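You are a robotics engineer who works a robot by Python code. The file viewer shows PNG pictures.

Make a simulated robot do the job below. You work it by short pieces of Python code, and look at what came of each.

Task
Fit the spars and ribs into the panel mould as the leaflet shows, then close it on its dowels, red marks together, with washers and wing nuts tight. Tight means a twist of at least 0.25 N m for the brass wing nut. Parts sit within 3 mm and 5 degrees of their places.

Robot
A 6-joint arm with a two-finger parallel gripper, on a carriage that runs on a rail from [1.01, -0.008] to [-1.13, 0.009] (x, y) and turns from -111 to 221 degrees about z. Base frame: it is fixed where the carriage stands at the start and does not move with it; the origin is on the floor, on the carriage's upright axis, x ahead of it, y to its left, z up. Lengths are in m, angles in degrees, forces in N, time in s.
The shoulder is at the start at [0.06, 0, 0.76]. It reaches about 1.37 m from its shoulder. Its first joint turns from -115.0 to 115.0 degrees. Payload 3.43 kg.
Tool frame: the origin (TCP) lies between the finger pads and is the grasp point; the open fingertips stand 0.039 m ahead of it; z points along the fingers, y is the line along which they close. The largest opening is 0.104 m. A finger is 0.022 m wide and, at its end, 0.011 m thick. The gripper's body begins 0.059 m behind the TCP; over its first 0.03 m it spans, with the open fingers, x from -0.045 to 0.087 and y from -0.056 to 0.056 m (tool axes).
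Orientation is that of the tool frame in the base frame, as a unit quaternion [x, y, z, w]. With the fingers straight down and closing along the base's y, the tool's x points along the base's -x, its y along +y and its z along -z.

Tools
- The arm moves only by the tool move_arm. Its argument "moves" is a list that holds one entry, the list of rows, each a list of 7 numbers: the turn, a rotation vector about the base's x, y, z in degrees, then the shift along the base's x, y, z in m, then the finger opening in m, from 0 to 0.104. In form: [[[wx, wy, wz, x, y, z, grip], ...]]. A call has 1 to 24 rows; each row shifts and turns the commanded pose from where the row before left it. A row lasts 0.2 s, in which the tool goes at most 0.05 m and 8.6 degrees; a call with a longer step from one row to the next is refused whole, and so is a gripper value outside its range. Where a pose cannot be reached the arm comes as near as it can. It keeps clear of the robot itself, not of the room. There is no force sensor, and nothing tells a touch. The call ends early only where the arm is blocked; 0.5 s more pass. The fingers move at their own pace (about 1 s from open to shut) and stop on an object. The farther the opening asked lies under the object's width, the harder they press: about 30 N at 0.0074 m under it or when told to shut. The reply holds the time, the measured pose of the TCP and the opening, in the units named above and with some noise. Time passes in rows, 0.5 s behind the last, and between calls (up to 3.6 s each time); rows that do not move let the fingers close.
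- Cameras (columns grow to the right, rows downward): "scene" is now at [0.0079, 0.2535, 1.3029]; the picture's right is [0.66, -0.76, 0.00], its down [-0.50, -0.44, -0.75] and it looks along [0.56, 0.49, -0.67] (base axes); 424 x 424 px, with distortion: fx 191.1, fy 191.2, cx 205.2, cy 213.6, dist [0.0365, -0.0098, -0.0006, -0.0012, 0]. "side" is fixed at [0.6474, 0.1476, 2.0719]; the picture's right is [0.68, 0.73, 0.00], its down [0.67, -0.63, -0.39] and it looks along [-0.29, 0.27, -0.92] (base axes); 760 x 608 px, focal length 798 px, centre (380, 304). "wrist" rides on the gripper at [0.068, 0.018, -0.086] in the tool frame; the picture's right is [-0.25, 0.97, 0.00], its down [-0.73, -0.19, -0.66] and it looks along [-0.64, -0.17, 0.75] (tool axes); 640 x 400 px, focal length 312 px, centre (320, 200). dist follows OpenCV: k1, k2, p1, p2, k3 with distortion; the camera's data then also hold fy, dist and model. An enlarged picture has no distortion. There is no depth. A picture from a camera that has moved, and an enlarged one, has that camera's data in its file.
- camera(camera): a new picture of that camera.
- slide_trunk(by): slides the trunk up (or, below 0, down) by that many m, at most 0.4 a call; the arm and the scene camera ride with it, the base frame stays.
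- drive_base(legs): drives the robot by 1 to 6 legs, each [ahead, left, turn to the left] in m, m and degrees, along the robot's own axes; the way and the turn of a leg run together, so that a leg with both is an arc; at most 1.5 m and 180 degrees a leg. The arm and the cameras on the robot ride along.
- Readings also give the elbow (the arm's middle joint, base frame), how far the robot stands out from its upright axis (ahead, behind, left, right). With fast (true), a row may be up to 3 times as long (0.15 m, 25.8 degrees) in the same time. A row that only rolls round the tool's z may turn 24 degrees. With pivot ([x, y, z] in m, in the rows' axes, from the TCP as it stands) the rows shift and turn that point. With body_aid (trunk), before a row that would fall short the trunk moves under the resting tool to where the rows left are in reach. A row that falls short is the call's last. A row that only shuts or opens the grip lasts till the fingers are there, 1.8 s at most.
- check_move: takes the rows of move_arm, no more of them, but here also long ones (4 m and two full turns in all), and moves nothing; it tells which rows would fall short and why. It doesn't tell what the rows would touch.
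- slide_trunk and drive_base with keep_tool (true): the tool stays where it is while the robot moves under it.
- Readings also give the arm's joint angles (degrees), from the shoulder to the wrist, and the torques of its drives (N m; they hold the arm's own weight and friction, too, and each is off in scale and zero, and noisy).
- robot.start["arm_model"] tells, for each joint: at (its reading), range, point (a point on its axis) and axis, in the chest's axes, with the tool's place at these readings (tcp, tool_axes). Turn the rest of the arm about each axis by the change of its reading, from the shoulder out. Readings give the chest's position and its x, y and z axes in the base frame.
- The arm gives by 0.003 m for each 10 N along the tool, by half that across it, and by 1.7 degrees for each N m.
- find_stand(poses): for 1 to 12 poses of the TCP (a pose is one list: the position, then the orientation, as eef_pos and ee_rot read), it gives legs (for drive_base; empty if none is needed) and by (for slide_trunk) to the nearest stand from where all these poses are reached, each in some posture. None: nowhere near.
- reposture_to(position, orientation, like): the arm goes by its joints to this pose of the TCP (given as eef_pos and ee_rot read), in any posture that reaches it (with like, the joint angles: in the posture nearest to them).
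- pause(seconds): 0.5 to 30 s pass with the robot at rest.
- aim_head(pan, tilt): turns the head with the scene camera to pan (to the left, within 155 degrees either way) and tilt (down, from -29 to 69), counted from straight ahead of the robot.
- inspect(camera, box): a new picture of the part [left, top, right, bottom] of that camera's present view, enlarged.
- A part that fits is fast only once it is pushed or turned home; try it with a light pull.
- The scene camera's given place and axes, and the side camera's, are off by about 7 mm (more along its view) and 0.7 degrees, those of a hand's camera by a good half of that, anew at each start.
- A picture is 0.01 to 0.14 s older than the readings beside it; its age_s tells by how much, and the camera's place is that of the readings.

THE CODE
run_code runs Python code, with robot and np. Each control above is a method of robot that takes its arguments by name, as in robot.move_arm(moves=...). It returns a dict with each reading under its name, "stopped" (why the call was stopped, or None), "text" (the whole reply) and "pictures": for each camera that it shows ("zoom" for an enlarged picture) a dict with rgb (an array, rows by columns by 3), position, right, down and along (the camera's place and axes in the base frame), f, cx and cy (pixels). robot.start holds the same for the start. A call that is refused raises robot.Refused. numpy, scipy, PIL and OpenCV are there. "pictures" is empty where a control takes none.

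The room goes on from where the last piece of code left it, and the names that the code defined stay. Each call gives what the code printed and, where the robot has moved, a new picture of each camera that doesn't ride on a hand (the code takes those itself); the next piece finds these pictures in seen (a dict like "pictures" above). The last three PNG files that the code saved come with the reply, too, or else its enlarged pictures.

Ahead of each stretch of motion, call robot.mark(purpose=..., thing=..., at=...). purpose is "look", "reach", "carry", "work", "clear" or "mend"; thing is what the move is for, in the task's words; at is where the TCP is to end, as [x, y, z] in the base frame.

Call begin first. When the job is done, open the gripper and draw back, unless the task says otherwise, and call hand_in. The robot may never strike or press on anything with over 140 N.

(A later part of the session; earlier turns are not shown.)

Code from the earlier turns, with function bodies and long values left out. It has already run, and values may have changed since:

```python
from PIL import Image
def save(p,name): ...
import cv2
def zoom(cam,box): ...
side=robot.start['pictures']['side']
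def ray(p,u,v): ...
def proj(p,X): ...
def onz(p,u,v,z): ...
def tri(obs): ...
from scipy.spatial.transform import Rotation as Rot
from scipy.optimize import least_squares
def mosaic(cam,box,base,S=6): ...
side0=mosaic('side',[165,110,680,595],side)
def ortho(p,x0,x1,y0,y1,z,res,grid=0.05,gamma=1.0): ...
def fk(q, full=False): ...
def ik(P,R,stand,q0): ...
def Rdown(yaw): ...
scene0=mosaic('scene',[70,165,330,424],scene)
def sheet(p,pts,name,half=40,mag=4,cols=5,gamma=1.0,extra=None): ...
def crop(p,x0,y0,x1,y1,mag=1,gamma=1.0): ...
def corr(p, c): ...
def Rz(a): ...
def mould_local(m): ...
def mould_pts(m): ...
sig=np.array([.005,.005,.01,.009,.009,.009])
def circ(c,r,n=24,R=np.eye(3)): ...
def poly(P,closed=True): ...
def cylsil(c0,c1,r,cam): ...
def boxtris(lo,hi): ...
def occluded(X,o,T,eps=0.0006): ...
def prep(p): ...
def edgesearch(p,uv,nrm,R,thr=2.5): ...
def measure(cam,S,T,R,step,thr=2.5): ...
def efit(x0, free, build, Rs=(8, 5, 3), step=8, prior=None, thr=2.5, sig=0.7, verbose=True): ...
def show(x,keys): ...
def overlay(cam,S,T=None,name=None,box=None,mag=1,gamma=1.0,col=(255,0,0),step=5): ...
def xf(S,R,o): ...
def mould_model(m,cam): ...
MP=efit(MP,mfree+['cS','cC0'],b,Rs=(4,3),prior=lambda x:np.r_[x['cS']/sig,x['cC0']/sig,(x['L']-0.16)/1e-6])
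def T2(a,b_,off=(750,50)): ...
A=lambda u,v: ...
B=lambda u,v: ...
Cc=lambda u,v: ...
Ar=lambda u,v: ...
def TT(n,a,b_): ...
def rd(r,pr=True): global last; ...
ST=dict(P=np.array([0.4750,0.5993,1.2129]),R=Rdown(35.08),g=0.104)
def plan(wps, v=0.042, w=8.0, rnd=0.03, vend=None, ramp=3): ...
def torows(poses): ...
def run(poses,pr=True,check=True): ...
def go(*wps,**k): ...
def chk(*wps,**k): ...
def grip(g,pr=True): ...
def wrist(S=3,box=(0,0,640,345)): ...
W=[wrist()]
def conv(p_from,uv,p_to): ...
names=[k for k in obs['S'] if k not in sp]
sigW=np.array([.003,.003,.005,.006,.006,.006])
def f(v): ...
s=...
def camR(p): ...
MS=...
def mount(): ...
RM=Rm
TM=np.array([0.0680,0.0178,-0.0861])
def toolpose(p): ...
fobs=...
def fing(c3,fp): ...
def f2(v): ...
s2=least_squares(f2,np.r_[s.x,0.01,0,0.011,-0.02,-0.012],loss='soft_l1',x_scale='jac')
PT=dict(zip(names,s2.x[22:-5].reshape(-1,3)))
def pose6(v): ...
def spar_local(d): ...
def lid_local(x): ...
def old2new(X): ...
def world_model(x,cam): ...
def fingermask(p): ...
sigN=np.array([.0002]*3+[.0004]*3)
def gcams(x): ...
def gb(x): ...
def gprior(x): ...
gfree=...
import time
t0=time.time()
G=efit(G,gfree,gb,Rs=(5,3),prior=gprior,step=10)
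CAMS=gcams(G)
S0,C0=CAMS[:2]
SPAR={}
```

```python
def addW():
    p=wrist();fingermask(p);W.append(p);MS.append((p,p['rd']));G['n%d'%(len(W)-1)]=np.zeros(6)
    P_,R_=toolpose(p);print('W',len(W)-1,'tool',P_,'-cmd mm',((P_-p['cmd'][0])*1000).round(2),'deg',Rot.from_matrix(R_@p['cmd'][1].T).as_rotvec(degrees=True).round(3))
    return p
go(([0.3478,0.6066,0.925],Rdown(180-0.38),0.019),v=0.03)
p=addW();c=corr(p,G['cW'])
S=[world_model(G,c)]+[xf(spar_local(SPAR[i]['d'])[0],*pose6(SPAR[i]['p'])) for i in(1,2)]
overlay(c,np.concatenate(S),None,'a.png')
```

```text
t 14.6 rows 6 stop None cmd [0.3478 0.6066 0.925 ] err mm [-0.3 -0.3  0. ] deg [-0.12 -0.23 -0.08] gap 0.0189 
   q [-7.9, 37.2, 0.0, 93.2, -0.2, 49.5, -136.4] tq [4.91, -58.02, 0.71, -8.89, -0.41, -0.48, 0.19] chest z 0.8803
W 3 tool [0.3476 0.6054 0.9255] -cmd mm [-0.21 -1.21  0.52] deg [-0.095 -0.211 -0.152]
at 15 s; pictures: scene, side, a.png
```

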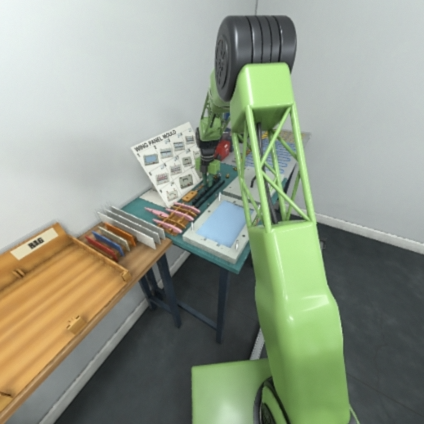

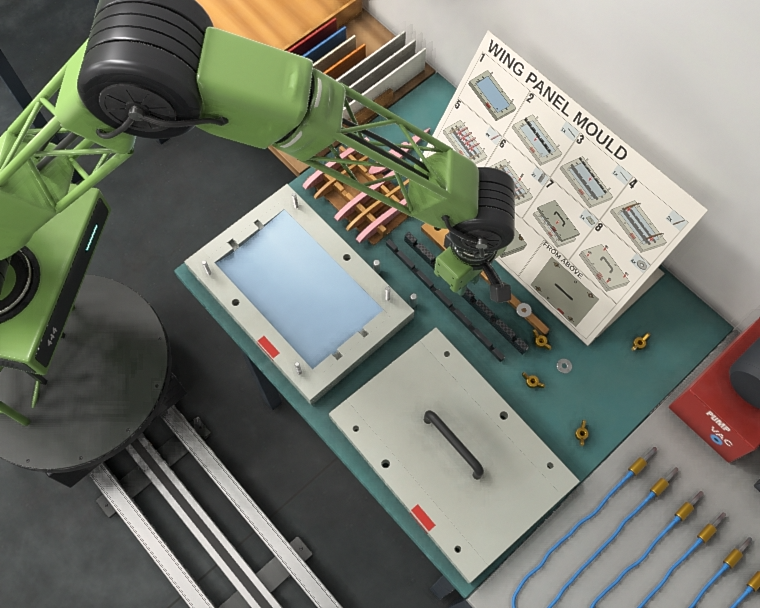

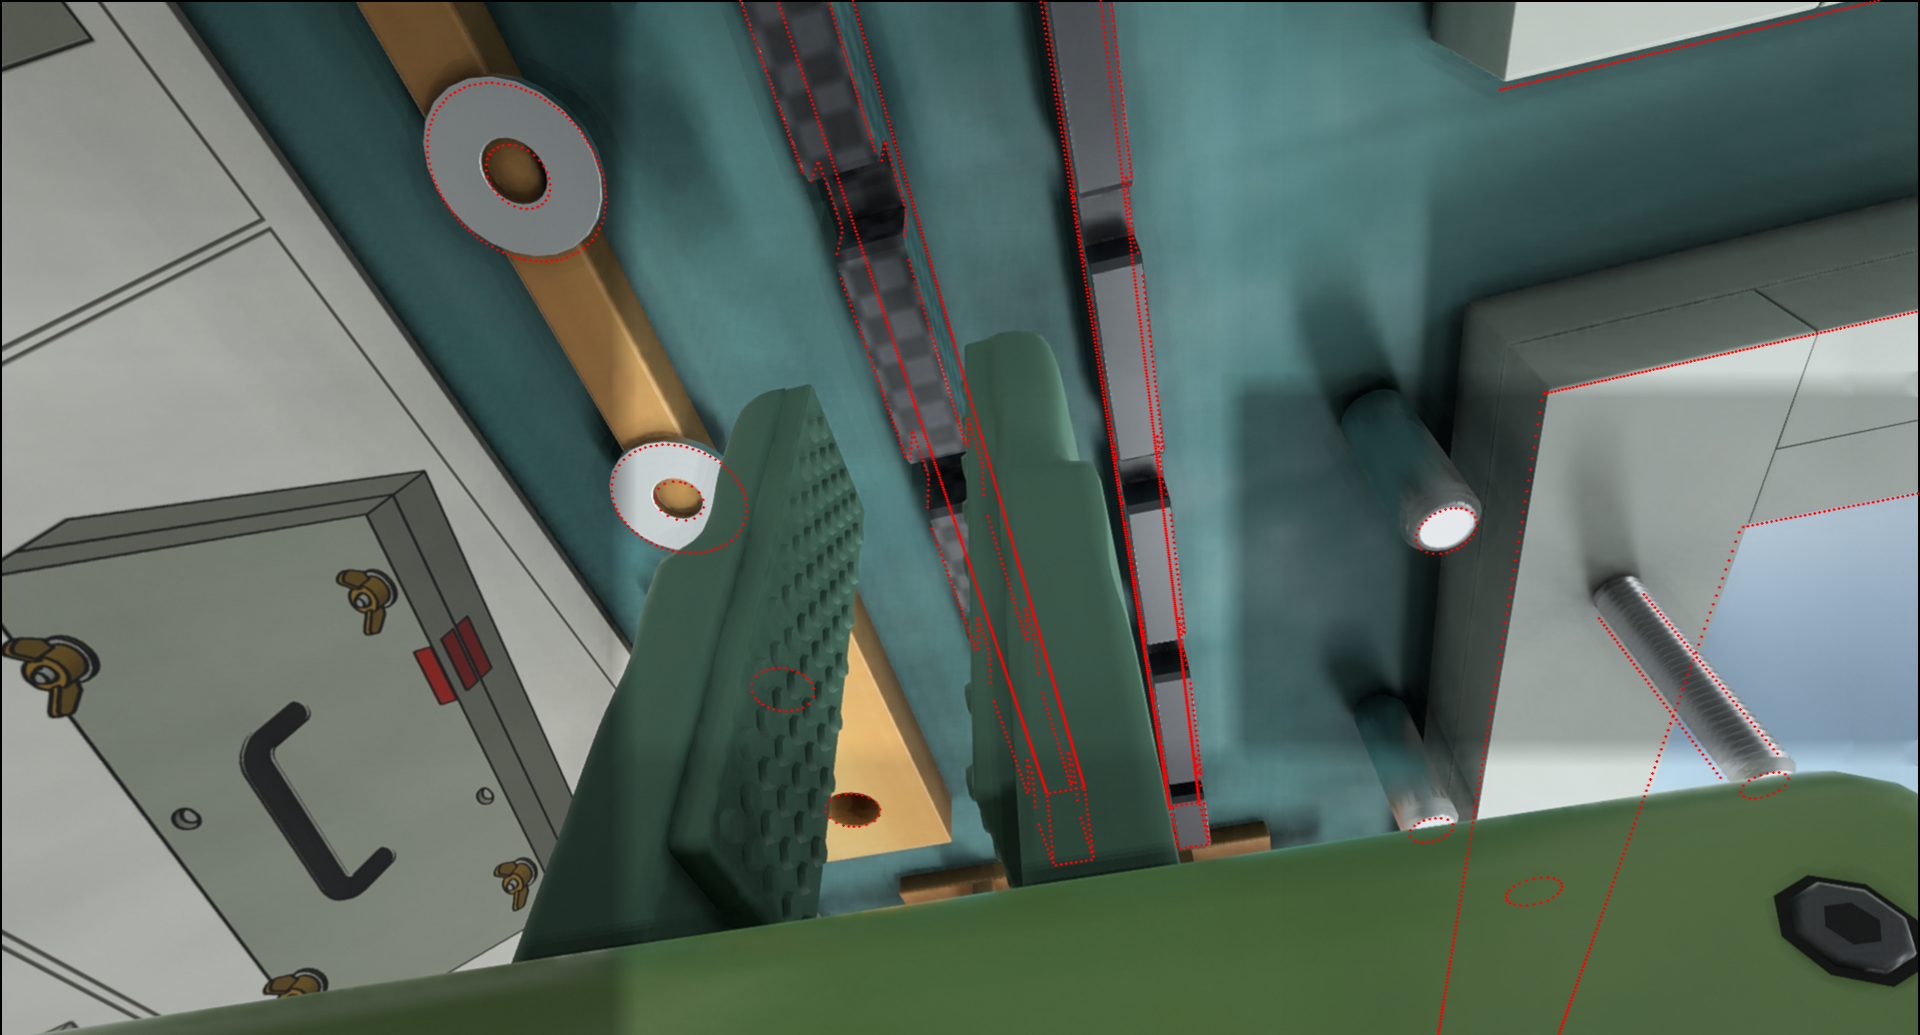

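```python
def toolcam(p,cW=None):
    # corrected wrist camera in the tool frame
    q=dict(p);q['position']=TM.copy();q['right'],q['down'],q['along']=RM.T
    return corr(q,G['cW'] if cW is None else cW)
def tipz(p,g,ln,lf,rn):
    c=toolcam(p);a,d=G['fp'][:2]
    def f(v):
        r=[proj(c,[sx*a,sy*(g/2+d+v[1]),v[0]])-uv for sx,sy,uv in((1,-1,ln),(-1,-1,lf),(1,1,rn)) if uv is not None]
        return np.concatenate(r)
    s=least_squares(f,[0.025,0]);return s.x,s.fun.round(1)
sigN=np.array([.0003]*3+[.0005]*3)
gfree=['x','y','z','yaw','cS','cC0','cW','fp','lid','w1','w2','w3','w4','bh1','bh2','d1','d2']
def gfit(Rs=(8,4,3)):
    global G,S0,C0
    G=efit(G,gfree+['n%d'%i for i in range(len(W))],gb,Rs=Rs,prior=gprior,step=12);show(G,gfree+['n%d'%i for i in range(len(W))]);S0,C0=gcams(G)[:2]
gfit((10,5,3))
print(tipz(W[3],0.0189,(811,385),(863,511),(965,346)),tipz(W[2],0.0299,(774,387),(829,511),(1007,327)),tipz(W[0],0.1039,(556,401),(626,510),(1277,211)))
RMd=Rz(G['yaw']);oM=np.array([G['x'],G['y'],G['z']])
def nb(x):
    S=[]
    for sx in(-1,1):
        for k in 'RF':
            y0,y1=G['y'+k]-G['w'+k],G['y'+k]+G['w'+k];z=-x['d'+k]
            S.append(poly([(sx*.125,y0,z),(sx*.125,y1,z),(sx*.14,y1,z),(sx*.14,y0,z)]))
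    S=xf(np.concatenate(S),RMd,oM)
    return S
x=dict(dR=0.006,dF=0.010)
a=overlay(S0,nb(x),None,None,[330,620,630,880],3,step=9);b_=overlay(C0,nb(x),None,None,[900,460,1100,633],4.5,step=9)
save(a,'a.png');save(b_,'b.png')
```

```text
n [1461, 1078, 234, 192, 392, 269] med [0.18, 0.18, 0.13, 0.13, 0.15, 0.27]
{'x': 0.16171, 'y': 0.40774, 'z': 0.88987, 'yaw': -0.34362, 'cS': array([-0.0042,  0.0002, -0.003 , -0.0039, -0.0012, -0.0035]), 'cC0': array([-0.0024, -0.0081,  0.0116, -0.0034, -0.0139,  0.0089]), 'cW': array([ 0.0063,  0.0018,  0.002 , -0.0134,  0.0012,  0.0073]), 'fp': array([ 0.0106,  0.0008,  0.0105, -0.03  , -0.0134]), 'lid': array([ 0.5197,  0.4077,  0.8837, -2.5341]), 'w1': array([0.3283, 0.6567, 0.872 ]), 'w2': array([0.3859, 0.653 , 0.872 ]), 'w3': array([0.4374, 0.655 , 0.872 ]), 'w4': array([0.5457, 0.6364, 0.862 ]), 'bh1': array([0.2332, 0.6573, 0.8738]), 'bh2': array([0.2782, 0.6571, 0.8738]), 'd1': array([0.2195, 0.5287, 0.8946]), 'd2': array([0.3046, 0.5313, 0.8953]), 'n0': array([-0.0001,  0.0004, -0.0003, -0.0005, -0.0001, -0.0001]), 'n1': array([ 0.0001,  0.0001, -0.0001, -0.    ,  0.0001,  0.0001]), 'n2': array([-0.0001, -0.0005, -0.0002,  0.0007,  0.0007,  0.0001]), 'n3': array([ 0.0001,  0.0001,  0.0007, -0.0003, -0.0007, -0.0002])}
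(array([0.0232, 0.0001]), array([-0.4, -0.9,  0.8,  1.1,  0.2, -0.3])) (array([0.0253, 0.0001]), array([-0.6, -1.1,  0.3,  0.5,  0. ,  0.5])) (array([ 0.0387, -0.0001]), array([ 0.2, -2. , -0.3,  0.2,  0.8,  1.6]))
at 15 s; pictures: a.png, b.png
```

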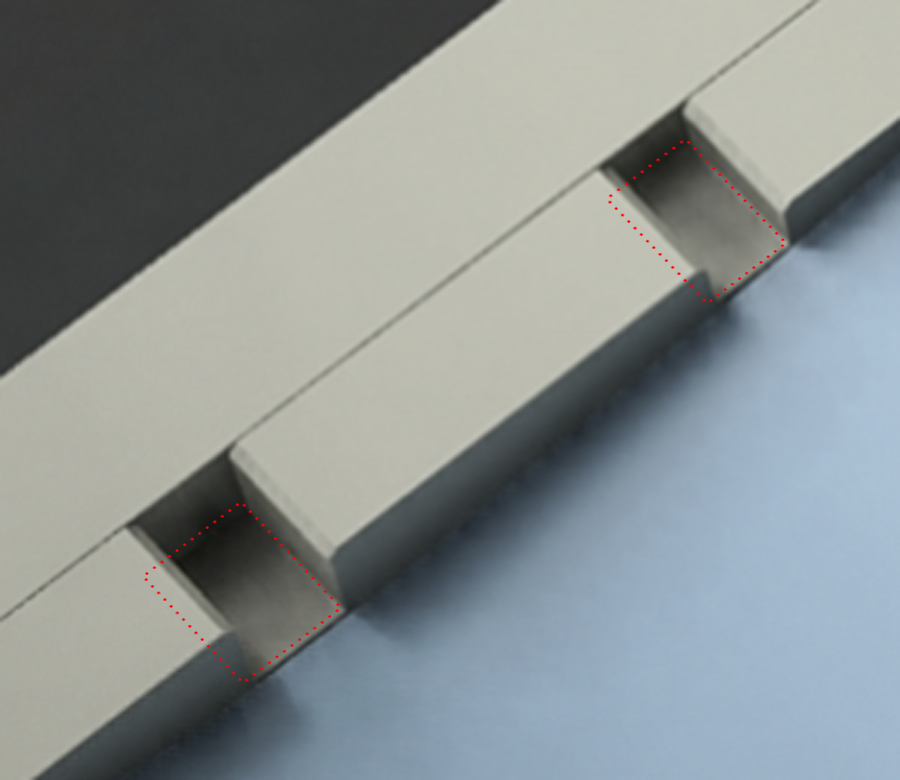

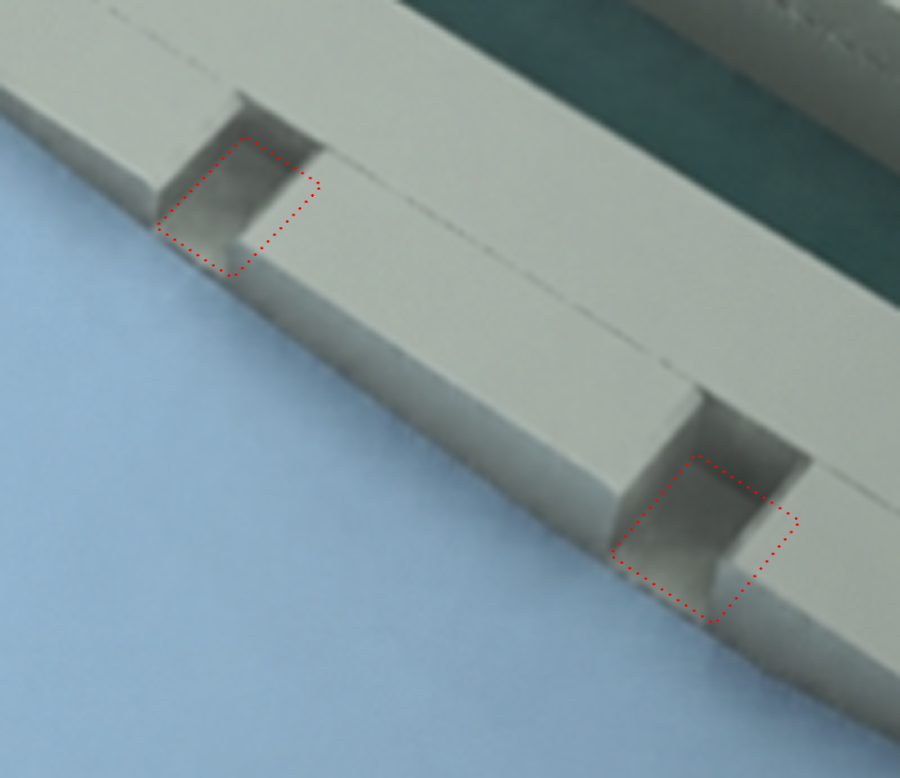

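```python
def ztip(g): return 0.0198+0.182*g
def now(pr=True):
    p=robot.camera(camera='wrist')['pictures']['wrist'];P_,R_=toolpose(p)
    if pr: print('tool',P_,'-cmd mm',((P_-ST['P'])*1000).round(2),'deg',Rot.from_matrix(R_@ST['R'].T).as_rotvec(degrees=True).round(3),'age',p['age_s'])
    return P_,R_
now()
go(([0.3481,0.6072,0.888],Rdown(180-0.28)),v=0.02)
now()
grip(0.0)
now()
p=wrist();save(p,'a.png')
```

```text
tool [0.3476 0.6054 0.9255] -cmd mm [-0.21 -1.21  0.52] deg [-0.095 -0.211 -0.152] age 0.03
t 15.7 rows 4 stop None cmd [0.3481 0.6072 0.888 ] err mm [-0.7  0.6 -1.2] deg [-0.11 -0.11 -0.18] gap 0.0189 
   q [-8.0, 39.1, 0.0, 94.6, -0.2, 46.2, -136.2] tq [5.46, -61.68, 0.75, -8.37, -0.3, -0.57, 0.14] chest z 0.8803
tool [0.3469 0.6076 0.8872] -cmd mm [-1.18  0.37 -0.81] deg [-0.028 -0.172 -0.237] age 0.043
t 16.5 rows 1 stop None cmd [0.3481 0.6072 0.888 ] err mm [-0.7  0.5 -1.1] deg [-0.   -0.23  0.17] gap 0.0097 
   q [-8.0, 39.1, 0.0, 94.6, -0.2, 46.2, -136.7] tq [4.64, -60.27, 1.19, -8.74, -0.34, -0.51, 0.09] chest z 0.8803
tool [0.3472 0.6077 0.8873] -cmd mm [-0.95  0.47 -0.68] deg [-0.095 -0.213  0.183] age 0.04
at 17 s; pictures: scene, side, a.png
```

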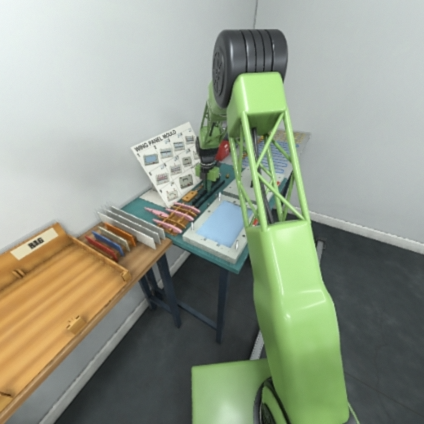

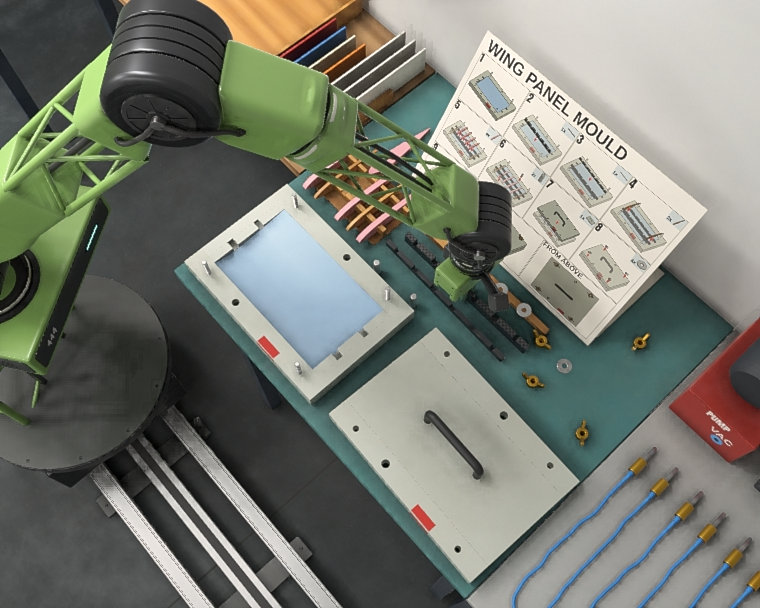

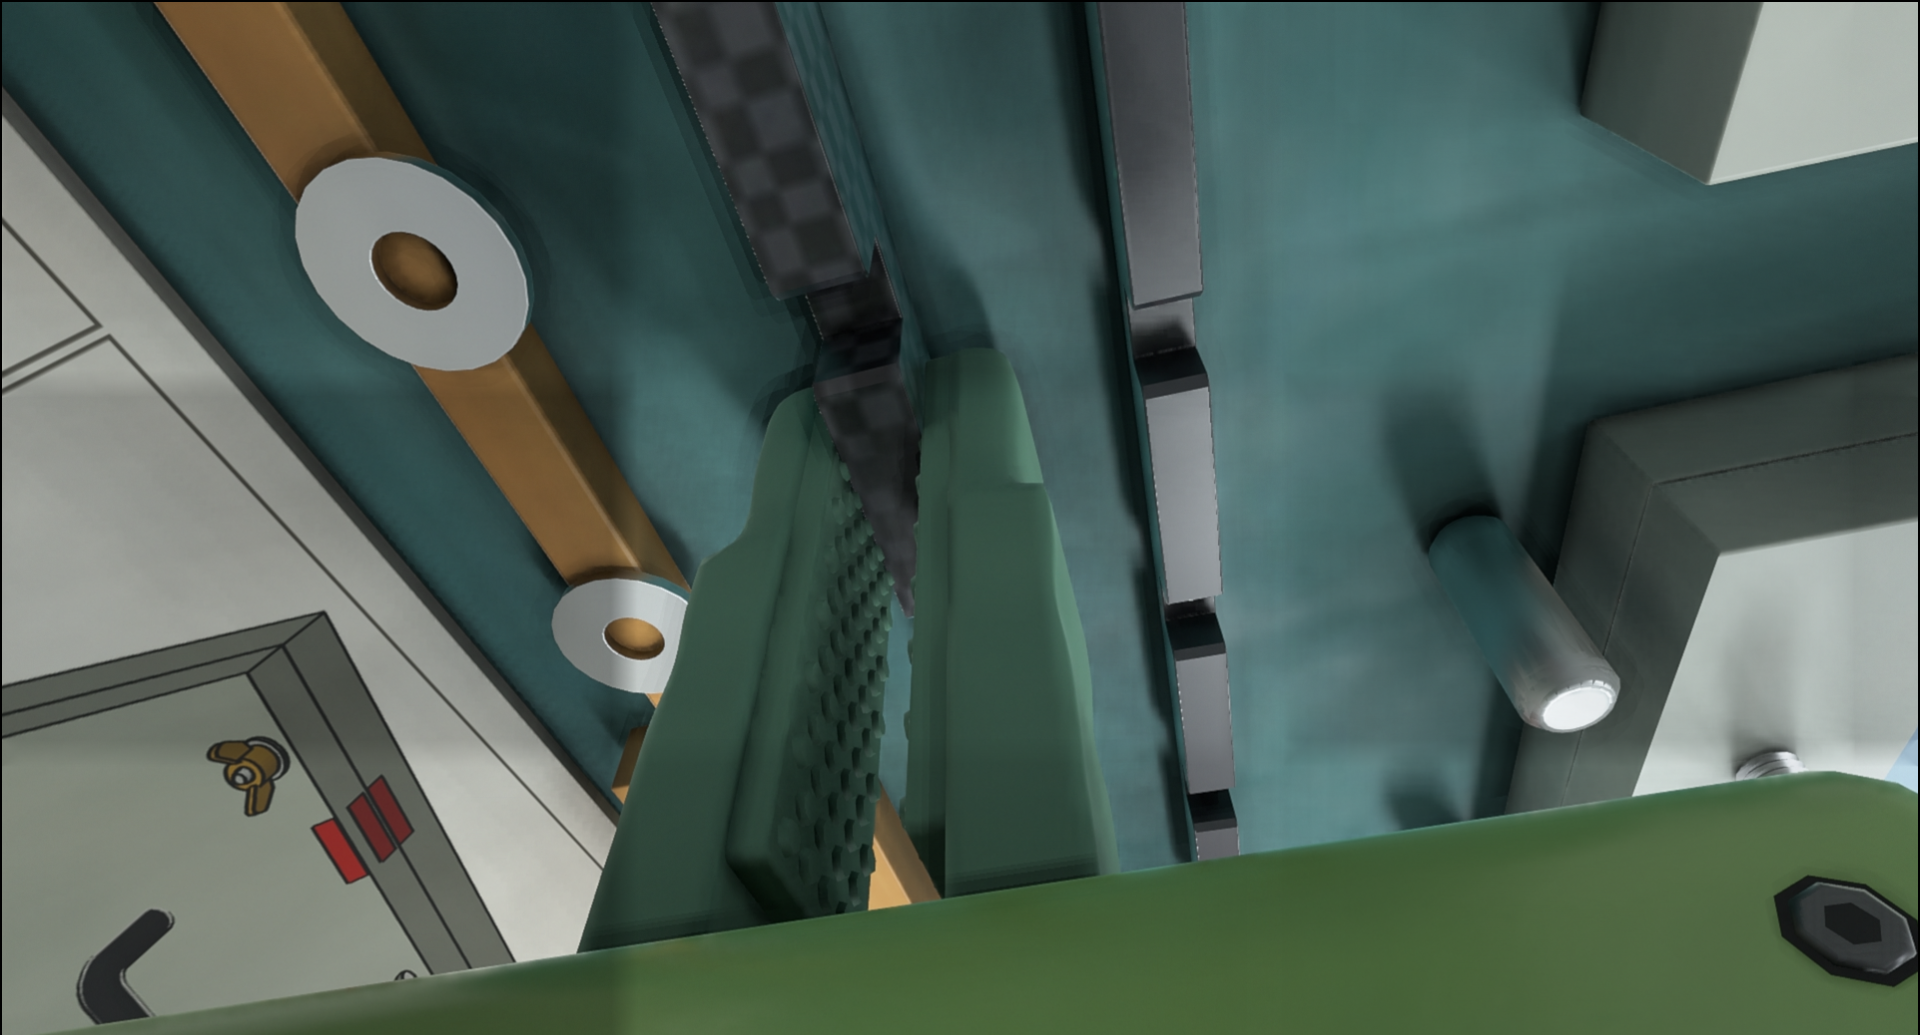

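```python
def M(x,y,z=0): return np.array([G['x'],G['y'],G['z']])+Rz(G['yaw'])@[x,y,z]
tg=M(0,G['yF'],0)
robot.mark(purpose='carry',thing='main spar',at=[float(tg[0]),float(tg[1]),0.906])
go(([0.348,0.607,0.985],),([tg[0]-0.0005,tg[1],0.985],Rdown(180+G['yaw'])),([tg[0]-0.0005,tg[1],0.922],None,None,0.025),rnd=0.04)
now()
def sidepic(pts,m=25,S=6):
    uv=proj(corr(side,G['cS']),np.array(pts));x0,y0=(uv.min(0)-m).astype(int);x1,y1=(uv.max(0)+m).astype(int)
    p=mosaic('side',[max(x0,0),max(y0,0),min(x1,760),min(y1,608)],side,S);prep(p);return corr(p,G['cS'])
def scenepic(pts,m=10,S=6):
    b_=robot.camera(camera='scene')['pictures']['scene']
    uv=proj(b_,np.array(pts));x0,y0=(uv.min(0)-m).astype(int);x1,y1=(uv.max(0)+m).astype(int)
    p=mosaic('scene',[max(x0,0),max(y0,0),min(x1,424),min(y1,424)],b_,S);prep(p);return p
MC=[M(a,b_,z) for a in(-.16,.16) for b_ in(-.11,.11) for z in(-0.03,0.04)]
ps=sidepic(MC,5);pc=scenepic(MC);pw=wrist();fingermask(pw)
save(ps,'a.png');save(crop(pc,0,0,2000,2000,2),'b.png');save(pw,'c.png')
```

```text
t 19.8 rows 14 stop None cmd [0.161 0.377 0.922] err mm [ 1.7  0.6 -0.2] deg [-0.11  0.11 -0.23] gap 0.0097 
   q [-3.6, 19.9, 0.0, 130.5, 0.0, 29.6, -140.8] tq [4.48, -38.05, 1.14, -4.27, -0.4, -0.6, 0.12] chest z 0.8803
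tool [0.1619 0.3781 0.9199] -cmd mm [ 0.84  1.18 -2.08] deg [-0.118  0.131 -0.177] age 0.046
at 20 s; pictures: scene, side, a.png, b.png, c.png
```

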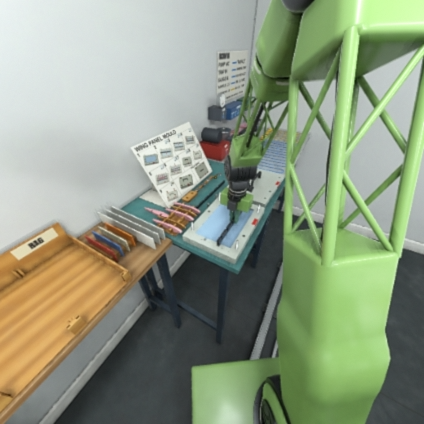

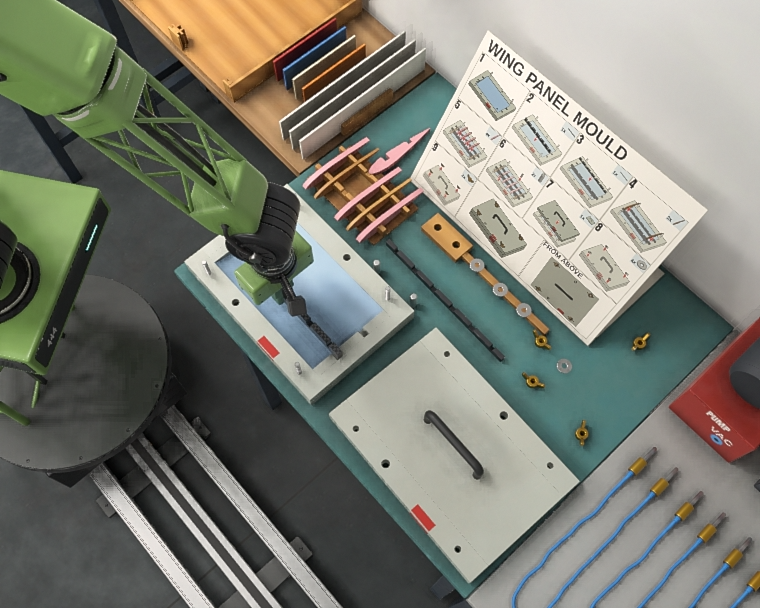

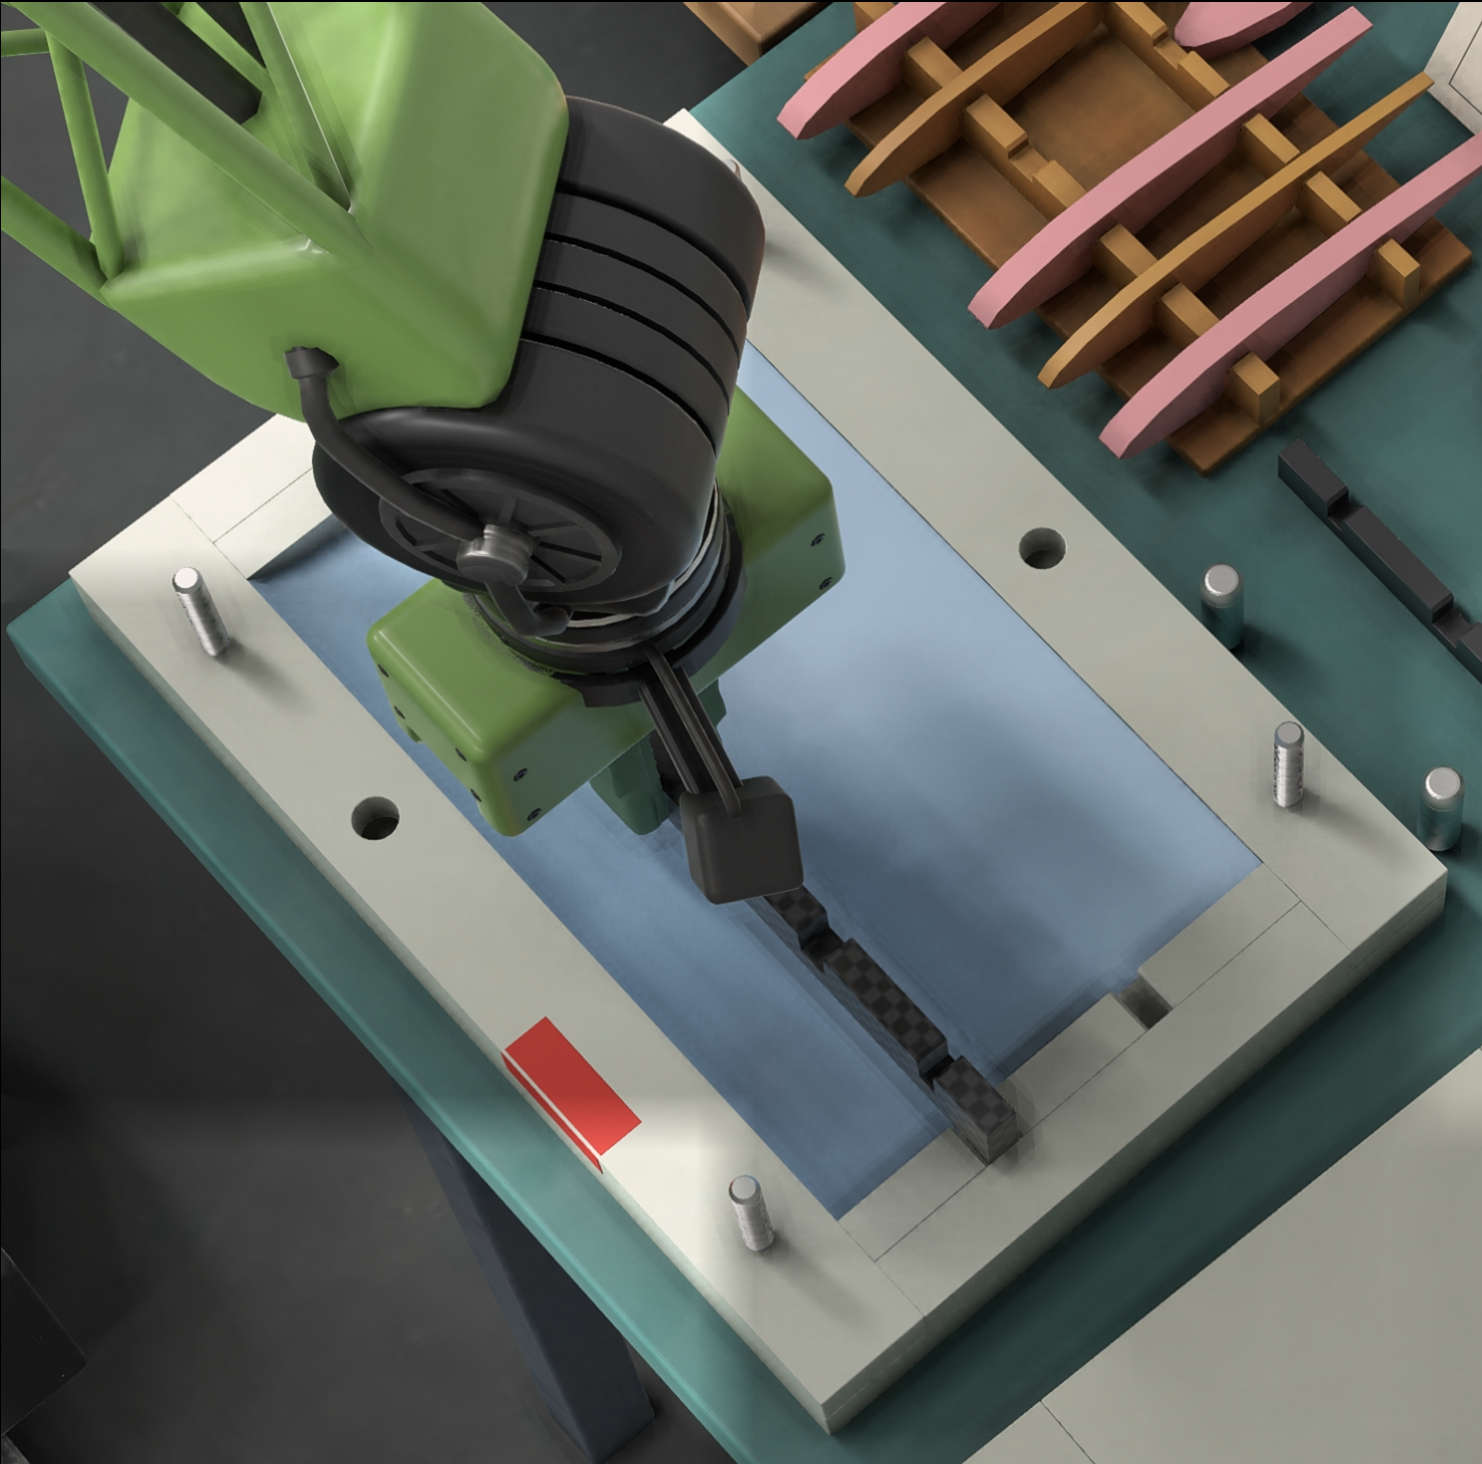

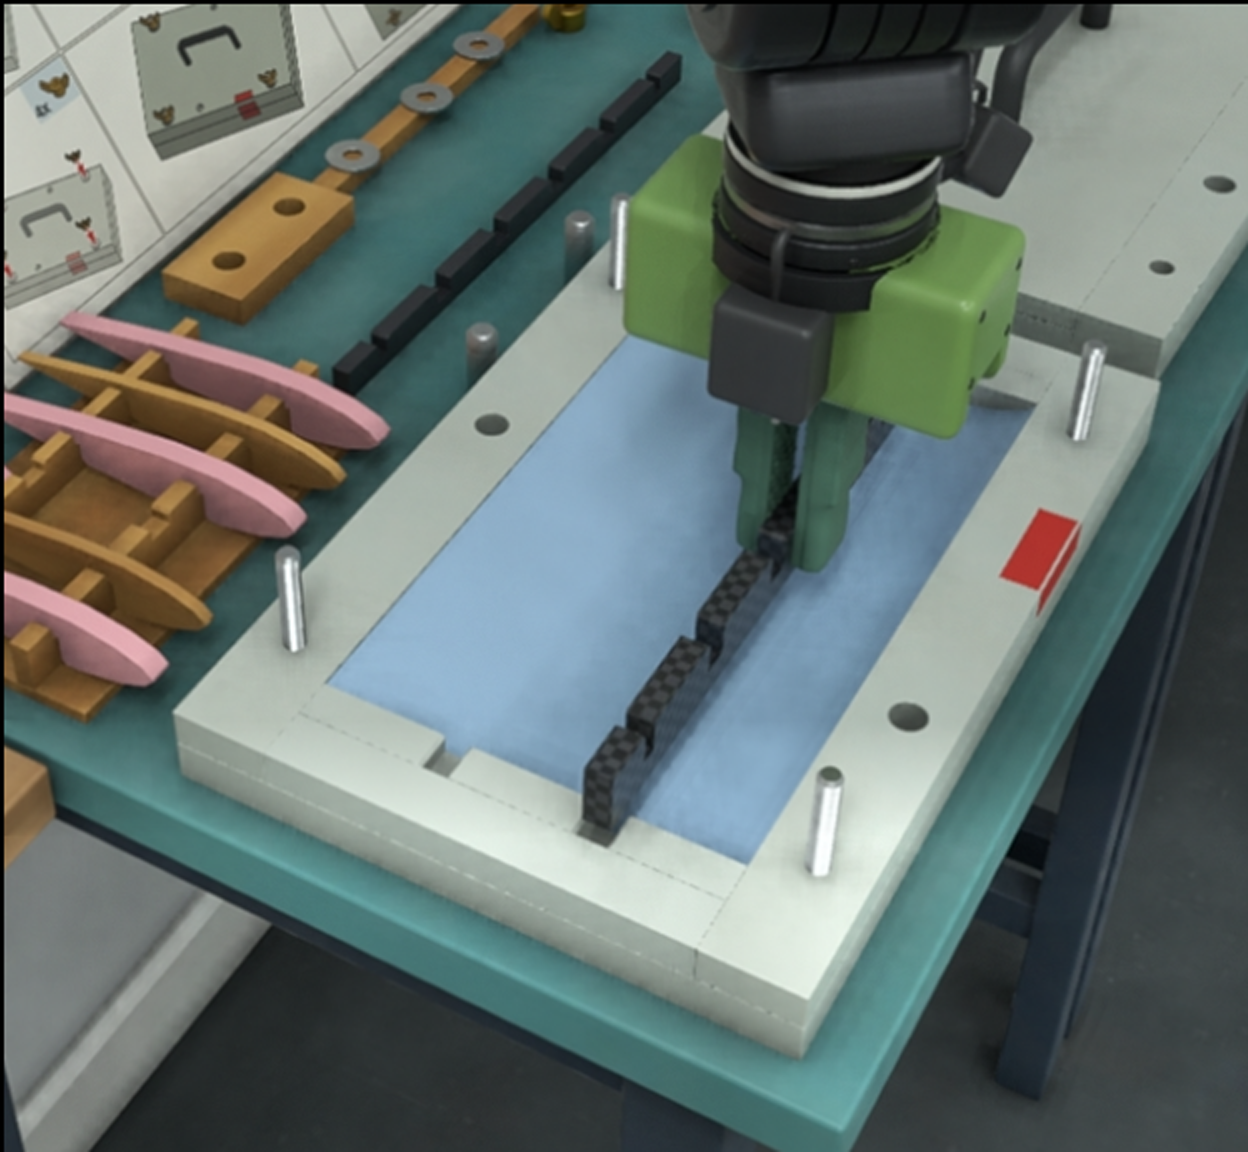

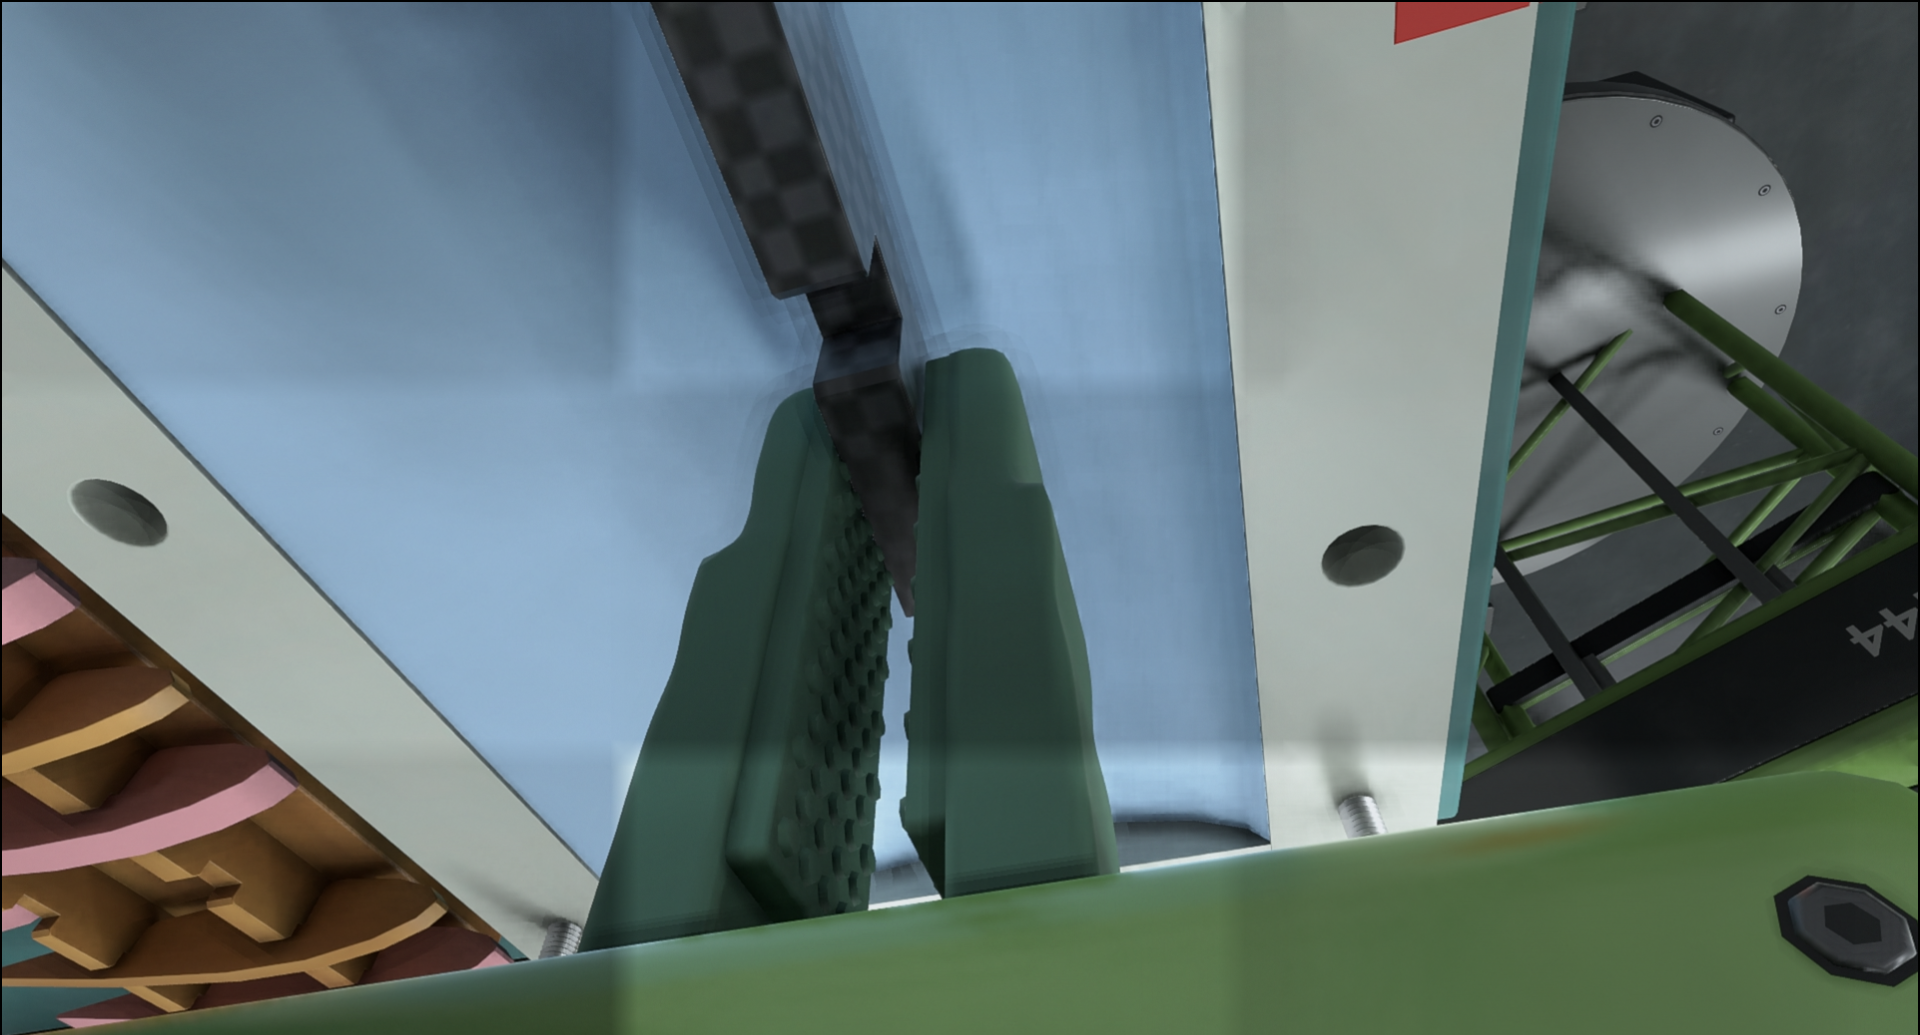

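```python
def handtris(P,R,g,body=True):
    zt=ztip(g)+0.001;T=[]
    for s_ in(-1,1):
        ys=sorted([s_*(g/2-0.0005),s_*(g/2+0.0135)]);T.append(boxtris((-.0122,ys[0],zt-0.03),(.0122,ys[1],zt)))
        ys=sorted([s_*(g/2-0.0005),s_*(g/2+0.021)]);T.append(boxtris((-.0125,ys[0],-0.06),(.0125,ys[1],zt-0.024)))
    if body:
        T+=[boxtris((-.028,-.06,-.11),(.028,.06,-.057)),boxtris((-.048,-.02,-.11),(0,.02,-.06)),boxtris((0.03,-0.002,-.125),(.09,.038,-.066)),boxtris((-.045,-.045,-.27),(.045,.045,-.11))]
    return xf(np.concatenate(T),R,P)
def static_model(cam): return mould_model(G,cam)
def reg(p,sg,Rs=(8,4,2.5),T=None,model=None,verbose=True,c0=None):
    model=model or static_model
    def b(x):
        c=corr(p,x['c']);return [(c,model(c),T)]
    x=efit(dict(c=np.zeros(6) if c0 is None else c0),['c'],b,Rs=Rs,prior=lambda y:y['c']/sg,step=7,verbose=verbose)
    if verbose: print('   reg',x['c'],'sd',x['_sd']['c'])
    q=corr(p,x['c']);q['regc']=x['c'];return q
def wmask(p,g):
    # geometric mask of fingers and body for a wrist picture
    c=toolcam(p);Hh,Ww=p['rgb'].shape[:2];m=np.zeros((Hh,Ww),np.uint8);s_=p['f']/311.7
    cv2.fillPoly(m,[(np.array([[0,342],[600,253],[640,255],[640,400],[0,400]])*s_+[p['cx']-320*s_,p['cy']-200*s_]).astype(np.int32)],1)
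    p['mask']=m==0
def views(pts=None,scene=True,sidev=True,model=None,verbose=True):
    pts=MC if pts is None else pts
    P_,R_=now(verbose);g=last['finger_gap'];out={}
    pw=wrist();wmask(pw,g);pw=corr(pw,G['cW']);pw['T']=handtris(P_,R_,g,False)
    out['w']=reg(pw,np.array([.0006]*3+[.001]*3),(10,5,3),pw['T'],model,verbose)
    c=out['w'];cn=corr(pw,np.zeros(6))
    # true tool pose from the registered camera
    tc=toolcam(pw);Rt=camR(c)@camR(tc).T;out['P']=c['position']-Rt@tc['position'];out['R']=Rt
    if verbose: print('seen tool',out['P'],'-cmd mm',((out['P']-ST['P'])*1000).round(2),'deg',Rot.from_matrix(Rt@ST['R'].T).as_rotvec(degrees=True).round(3))
    T=handtris(out['P'],Rt,g);out['w']['T']=handtris(out['P'],Rt,g,False)
    if sidev:
        out['s']=sidepic(pts,5);out['s']['T']=T
    if scene:
        global cCn
        pc=corr(scenepic(MC+list(pts)),G['cC0']);out['c']=reg(pc,np.array([.002]*3+[.003]*3),(6,3,2),T,model,verbose,cCn);out['c']['T']=T;cCn=out['c']['regc']
    return out
cCn=np.zeros(6)
def fitobj(V,S,T,p0,use='wsc',Rs=(8,4,2.5),sg=(.003,.003,.003,1.5,1.5,1.5),extraT=None,name='a.png',mags=dict(w=0.6,s=1,c=2),thr=2.0,gamma=0.7):
    p0=np.array(p0,float);use=[k for k in use if k in V]
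    def b(x):
        R,o=pose6(x['p']);Tt=[xf(T,R,o)] if T is not None else []
        return [(V[k],xf(S(V[k],R,o) if callable(S) else S,R,o),np.concatenate(Tt+[V[k]['T']]+([extraT] if extraT is not None else []))) for k in use]
    x=efit(dict(p=p0),['p'],b,Rs=Rs,step=5,thr=thr,prior=lambda y:(y['p']-p0)/np.array(sg)[:len(p0)])
    print('pose',x['p'].round(5),'sd',x['_sd']['p'].round(5))
    if name:
        ims=[overlay(c,S_,T_,None,'auto',mag=mags[k],gamma=gamma) for k,(c,S_,T_) in zip(use,b(x))]
        h=max(i.shape[0] for i in ims);save(np.hstack([np.pad(i,((0,h-i.shape[0]),(0,4),(0,0))) for i in ims]),name)
    return x['p']
V=views()
S,T=spar_local(SPAR[1]['d'])
p=fitobj(V,S,T,np.r_[V['P']+[0.0008,0,-0.0272],G['yaw']-0.18,0,0])
print('offset mm',(p[:3]-tg)*1000,'yaw',p[3]-G['yaw'])
overlay(V['c'],static_model(V['c']),V['c']['T'],'b.png',mag=2);
```

```text
tool [0.1619 0.3781 0.9199] -cmd mm [ 0.84  1.18 -2.08] deg [-0.118  0.131 -0.177] age 0.046
n [371] med [0.07]
   reg [-0.0004 -0.0001  0.0001  0.0015 -0.0021 -0.0026] sd [0.0001 0.     0.     0.0002 0.0003 0.0002]
seen tool [0.1622 0.3788 0.9197] -cmd mm [ 1.19  1.8  -2.31] deg [ 0.043 -0.001 -0.146]
n [375] med [0.14]
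   reg [ 0.0012  0.0006  0.001   0.0004  0.0001 -0.001 ] sd [0.0005 0.0006 0.0003 0.0008 0.0006 0.0004]
n [221, 134, 95] med [0.27, 1.4, 1.25]
pose [ 0.1629  0.3794  0.8902 -1.2452 -2.073  -0.453 ] sd [0.0001 0.     0.0001 0.024  0.0936 0.049 ]
offset mm [1.3997 2.4245 0.3064] yaw -0.901631025328729
at 20 s; pictures: b.png
```

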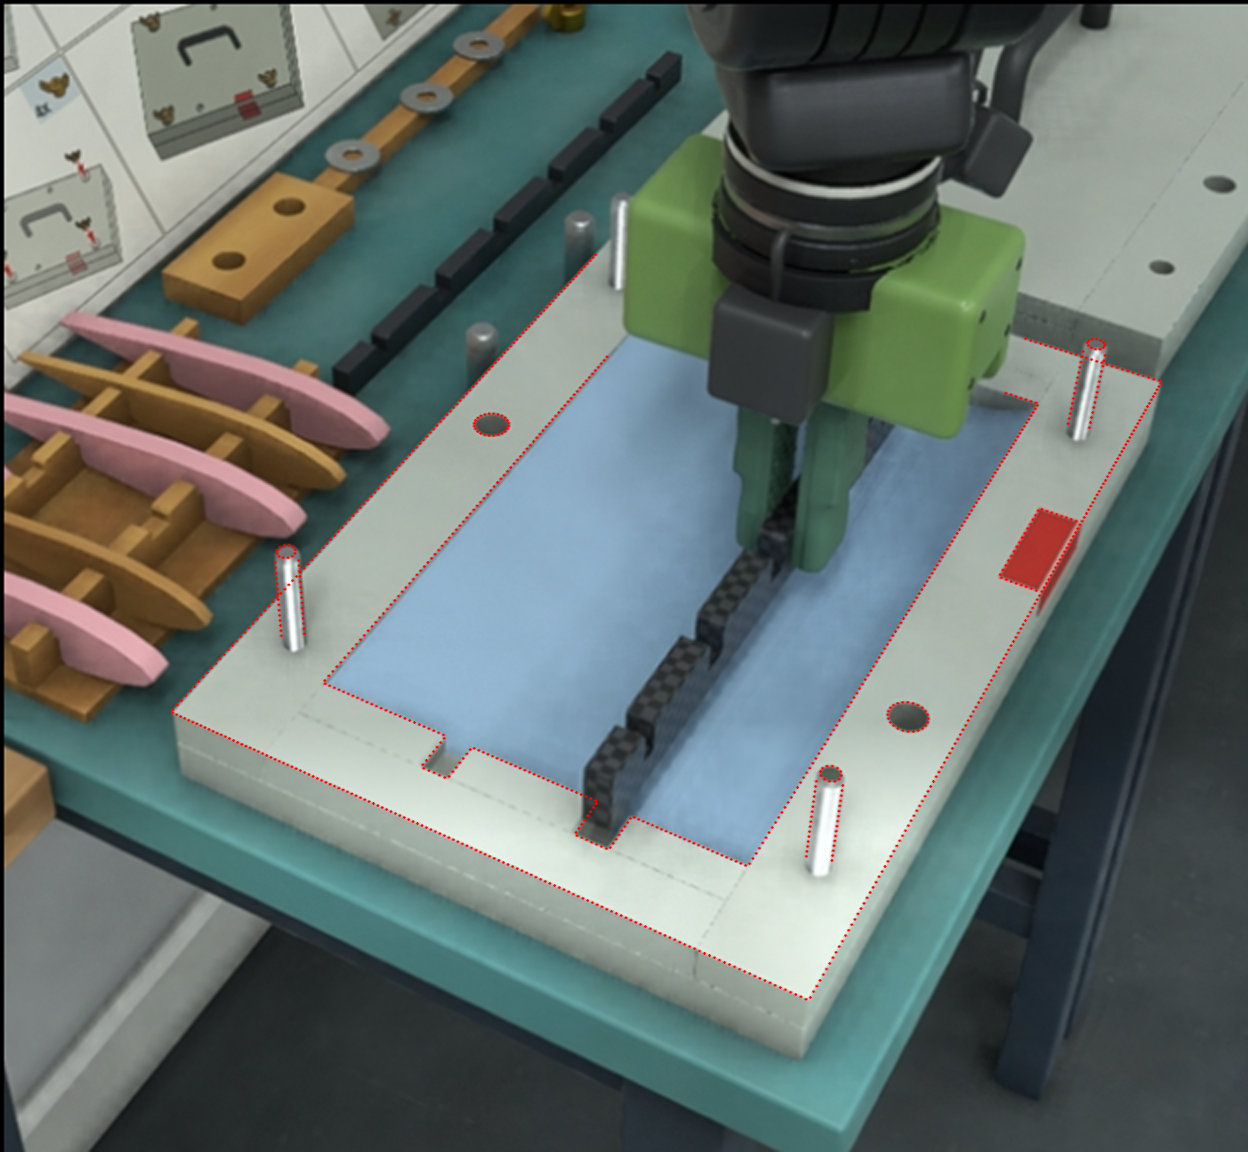

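```python
print(Image.open('a.png').size)
def ovl(V,S,T,p,boxes,name='a.png',gamma=0.7,h=700):
    R,o=pose6(p);ims=[]
    for k,ctr,rad in boxes:
        c=V[k];uv=proj(c,ctr);rp=rad*c['f']/((np.array(ctr)-c['position'])@c['along']);Hh,Ww=c['rgb'].shape[:2]
        bx=[int(max(0,uv[0]-rp)),int(max(0,uv[1]-rp)),int(min(Ww,uv[0]+rp)),int(min(Hh,uv[1]+rp))]
        S_=xf(S(c,R,o) if callable(S) else S,R,o)
        ims.append(overlay(c,S_,np.concatenate(([xf(T,R,o)] if T is not None else [])+[c['T']]),None,bx,mag=h/(2*rp),gamma=gamma,step=7))
    hh=max(i.shape[0] for i in ims);save(np.hstack([np.pad(i,((0,hh-i.shape[0]),(0,4),(0,0))) for i in ims]),name)
p0=np.r_[V['P']+[0.0008,0,-0.0272],G['yaw']-0.18,0,0]
bx=[('w',M(0.03,-0.03,0.01),0.03),('s',M(0.12,-0.03,0.01),0.035),('c',M(-0.12,-0.03,0.01),0.035)]
ovl(V,S,T,p0,bx,'a.png',h=600);ovl(V,S,T,p,bx,'b.png',h=600)
```

```text
(2019, 838)
at 20 s; pictures: a.png, b.png
```

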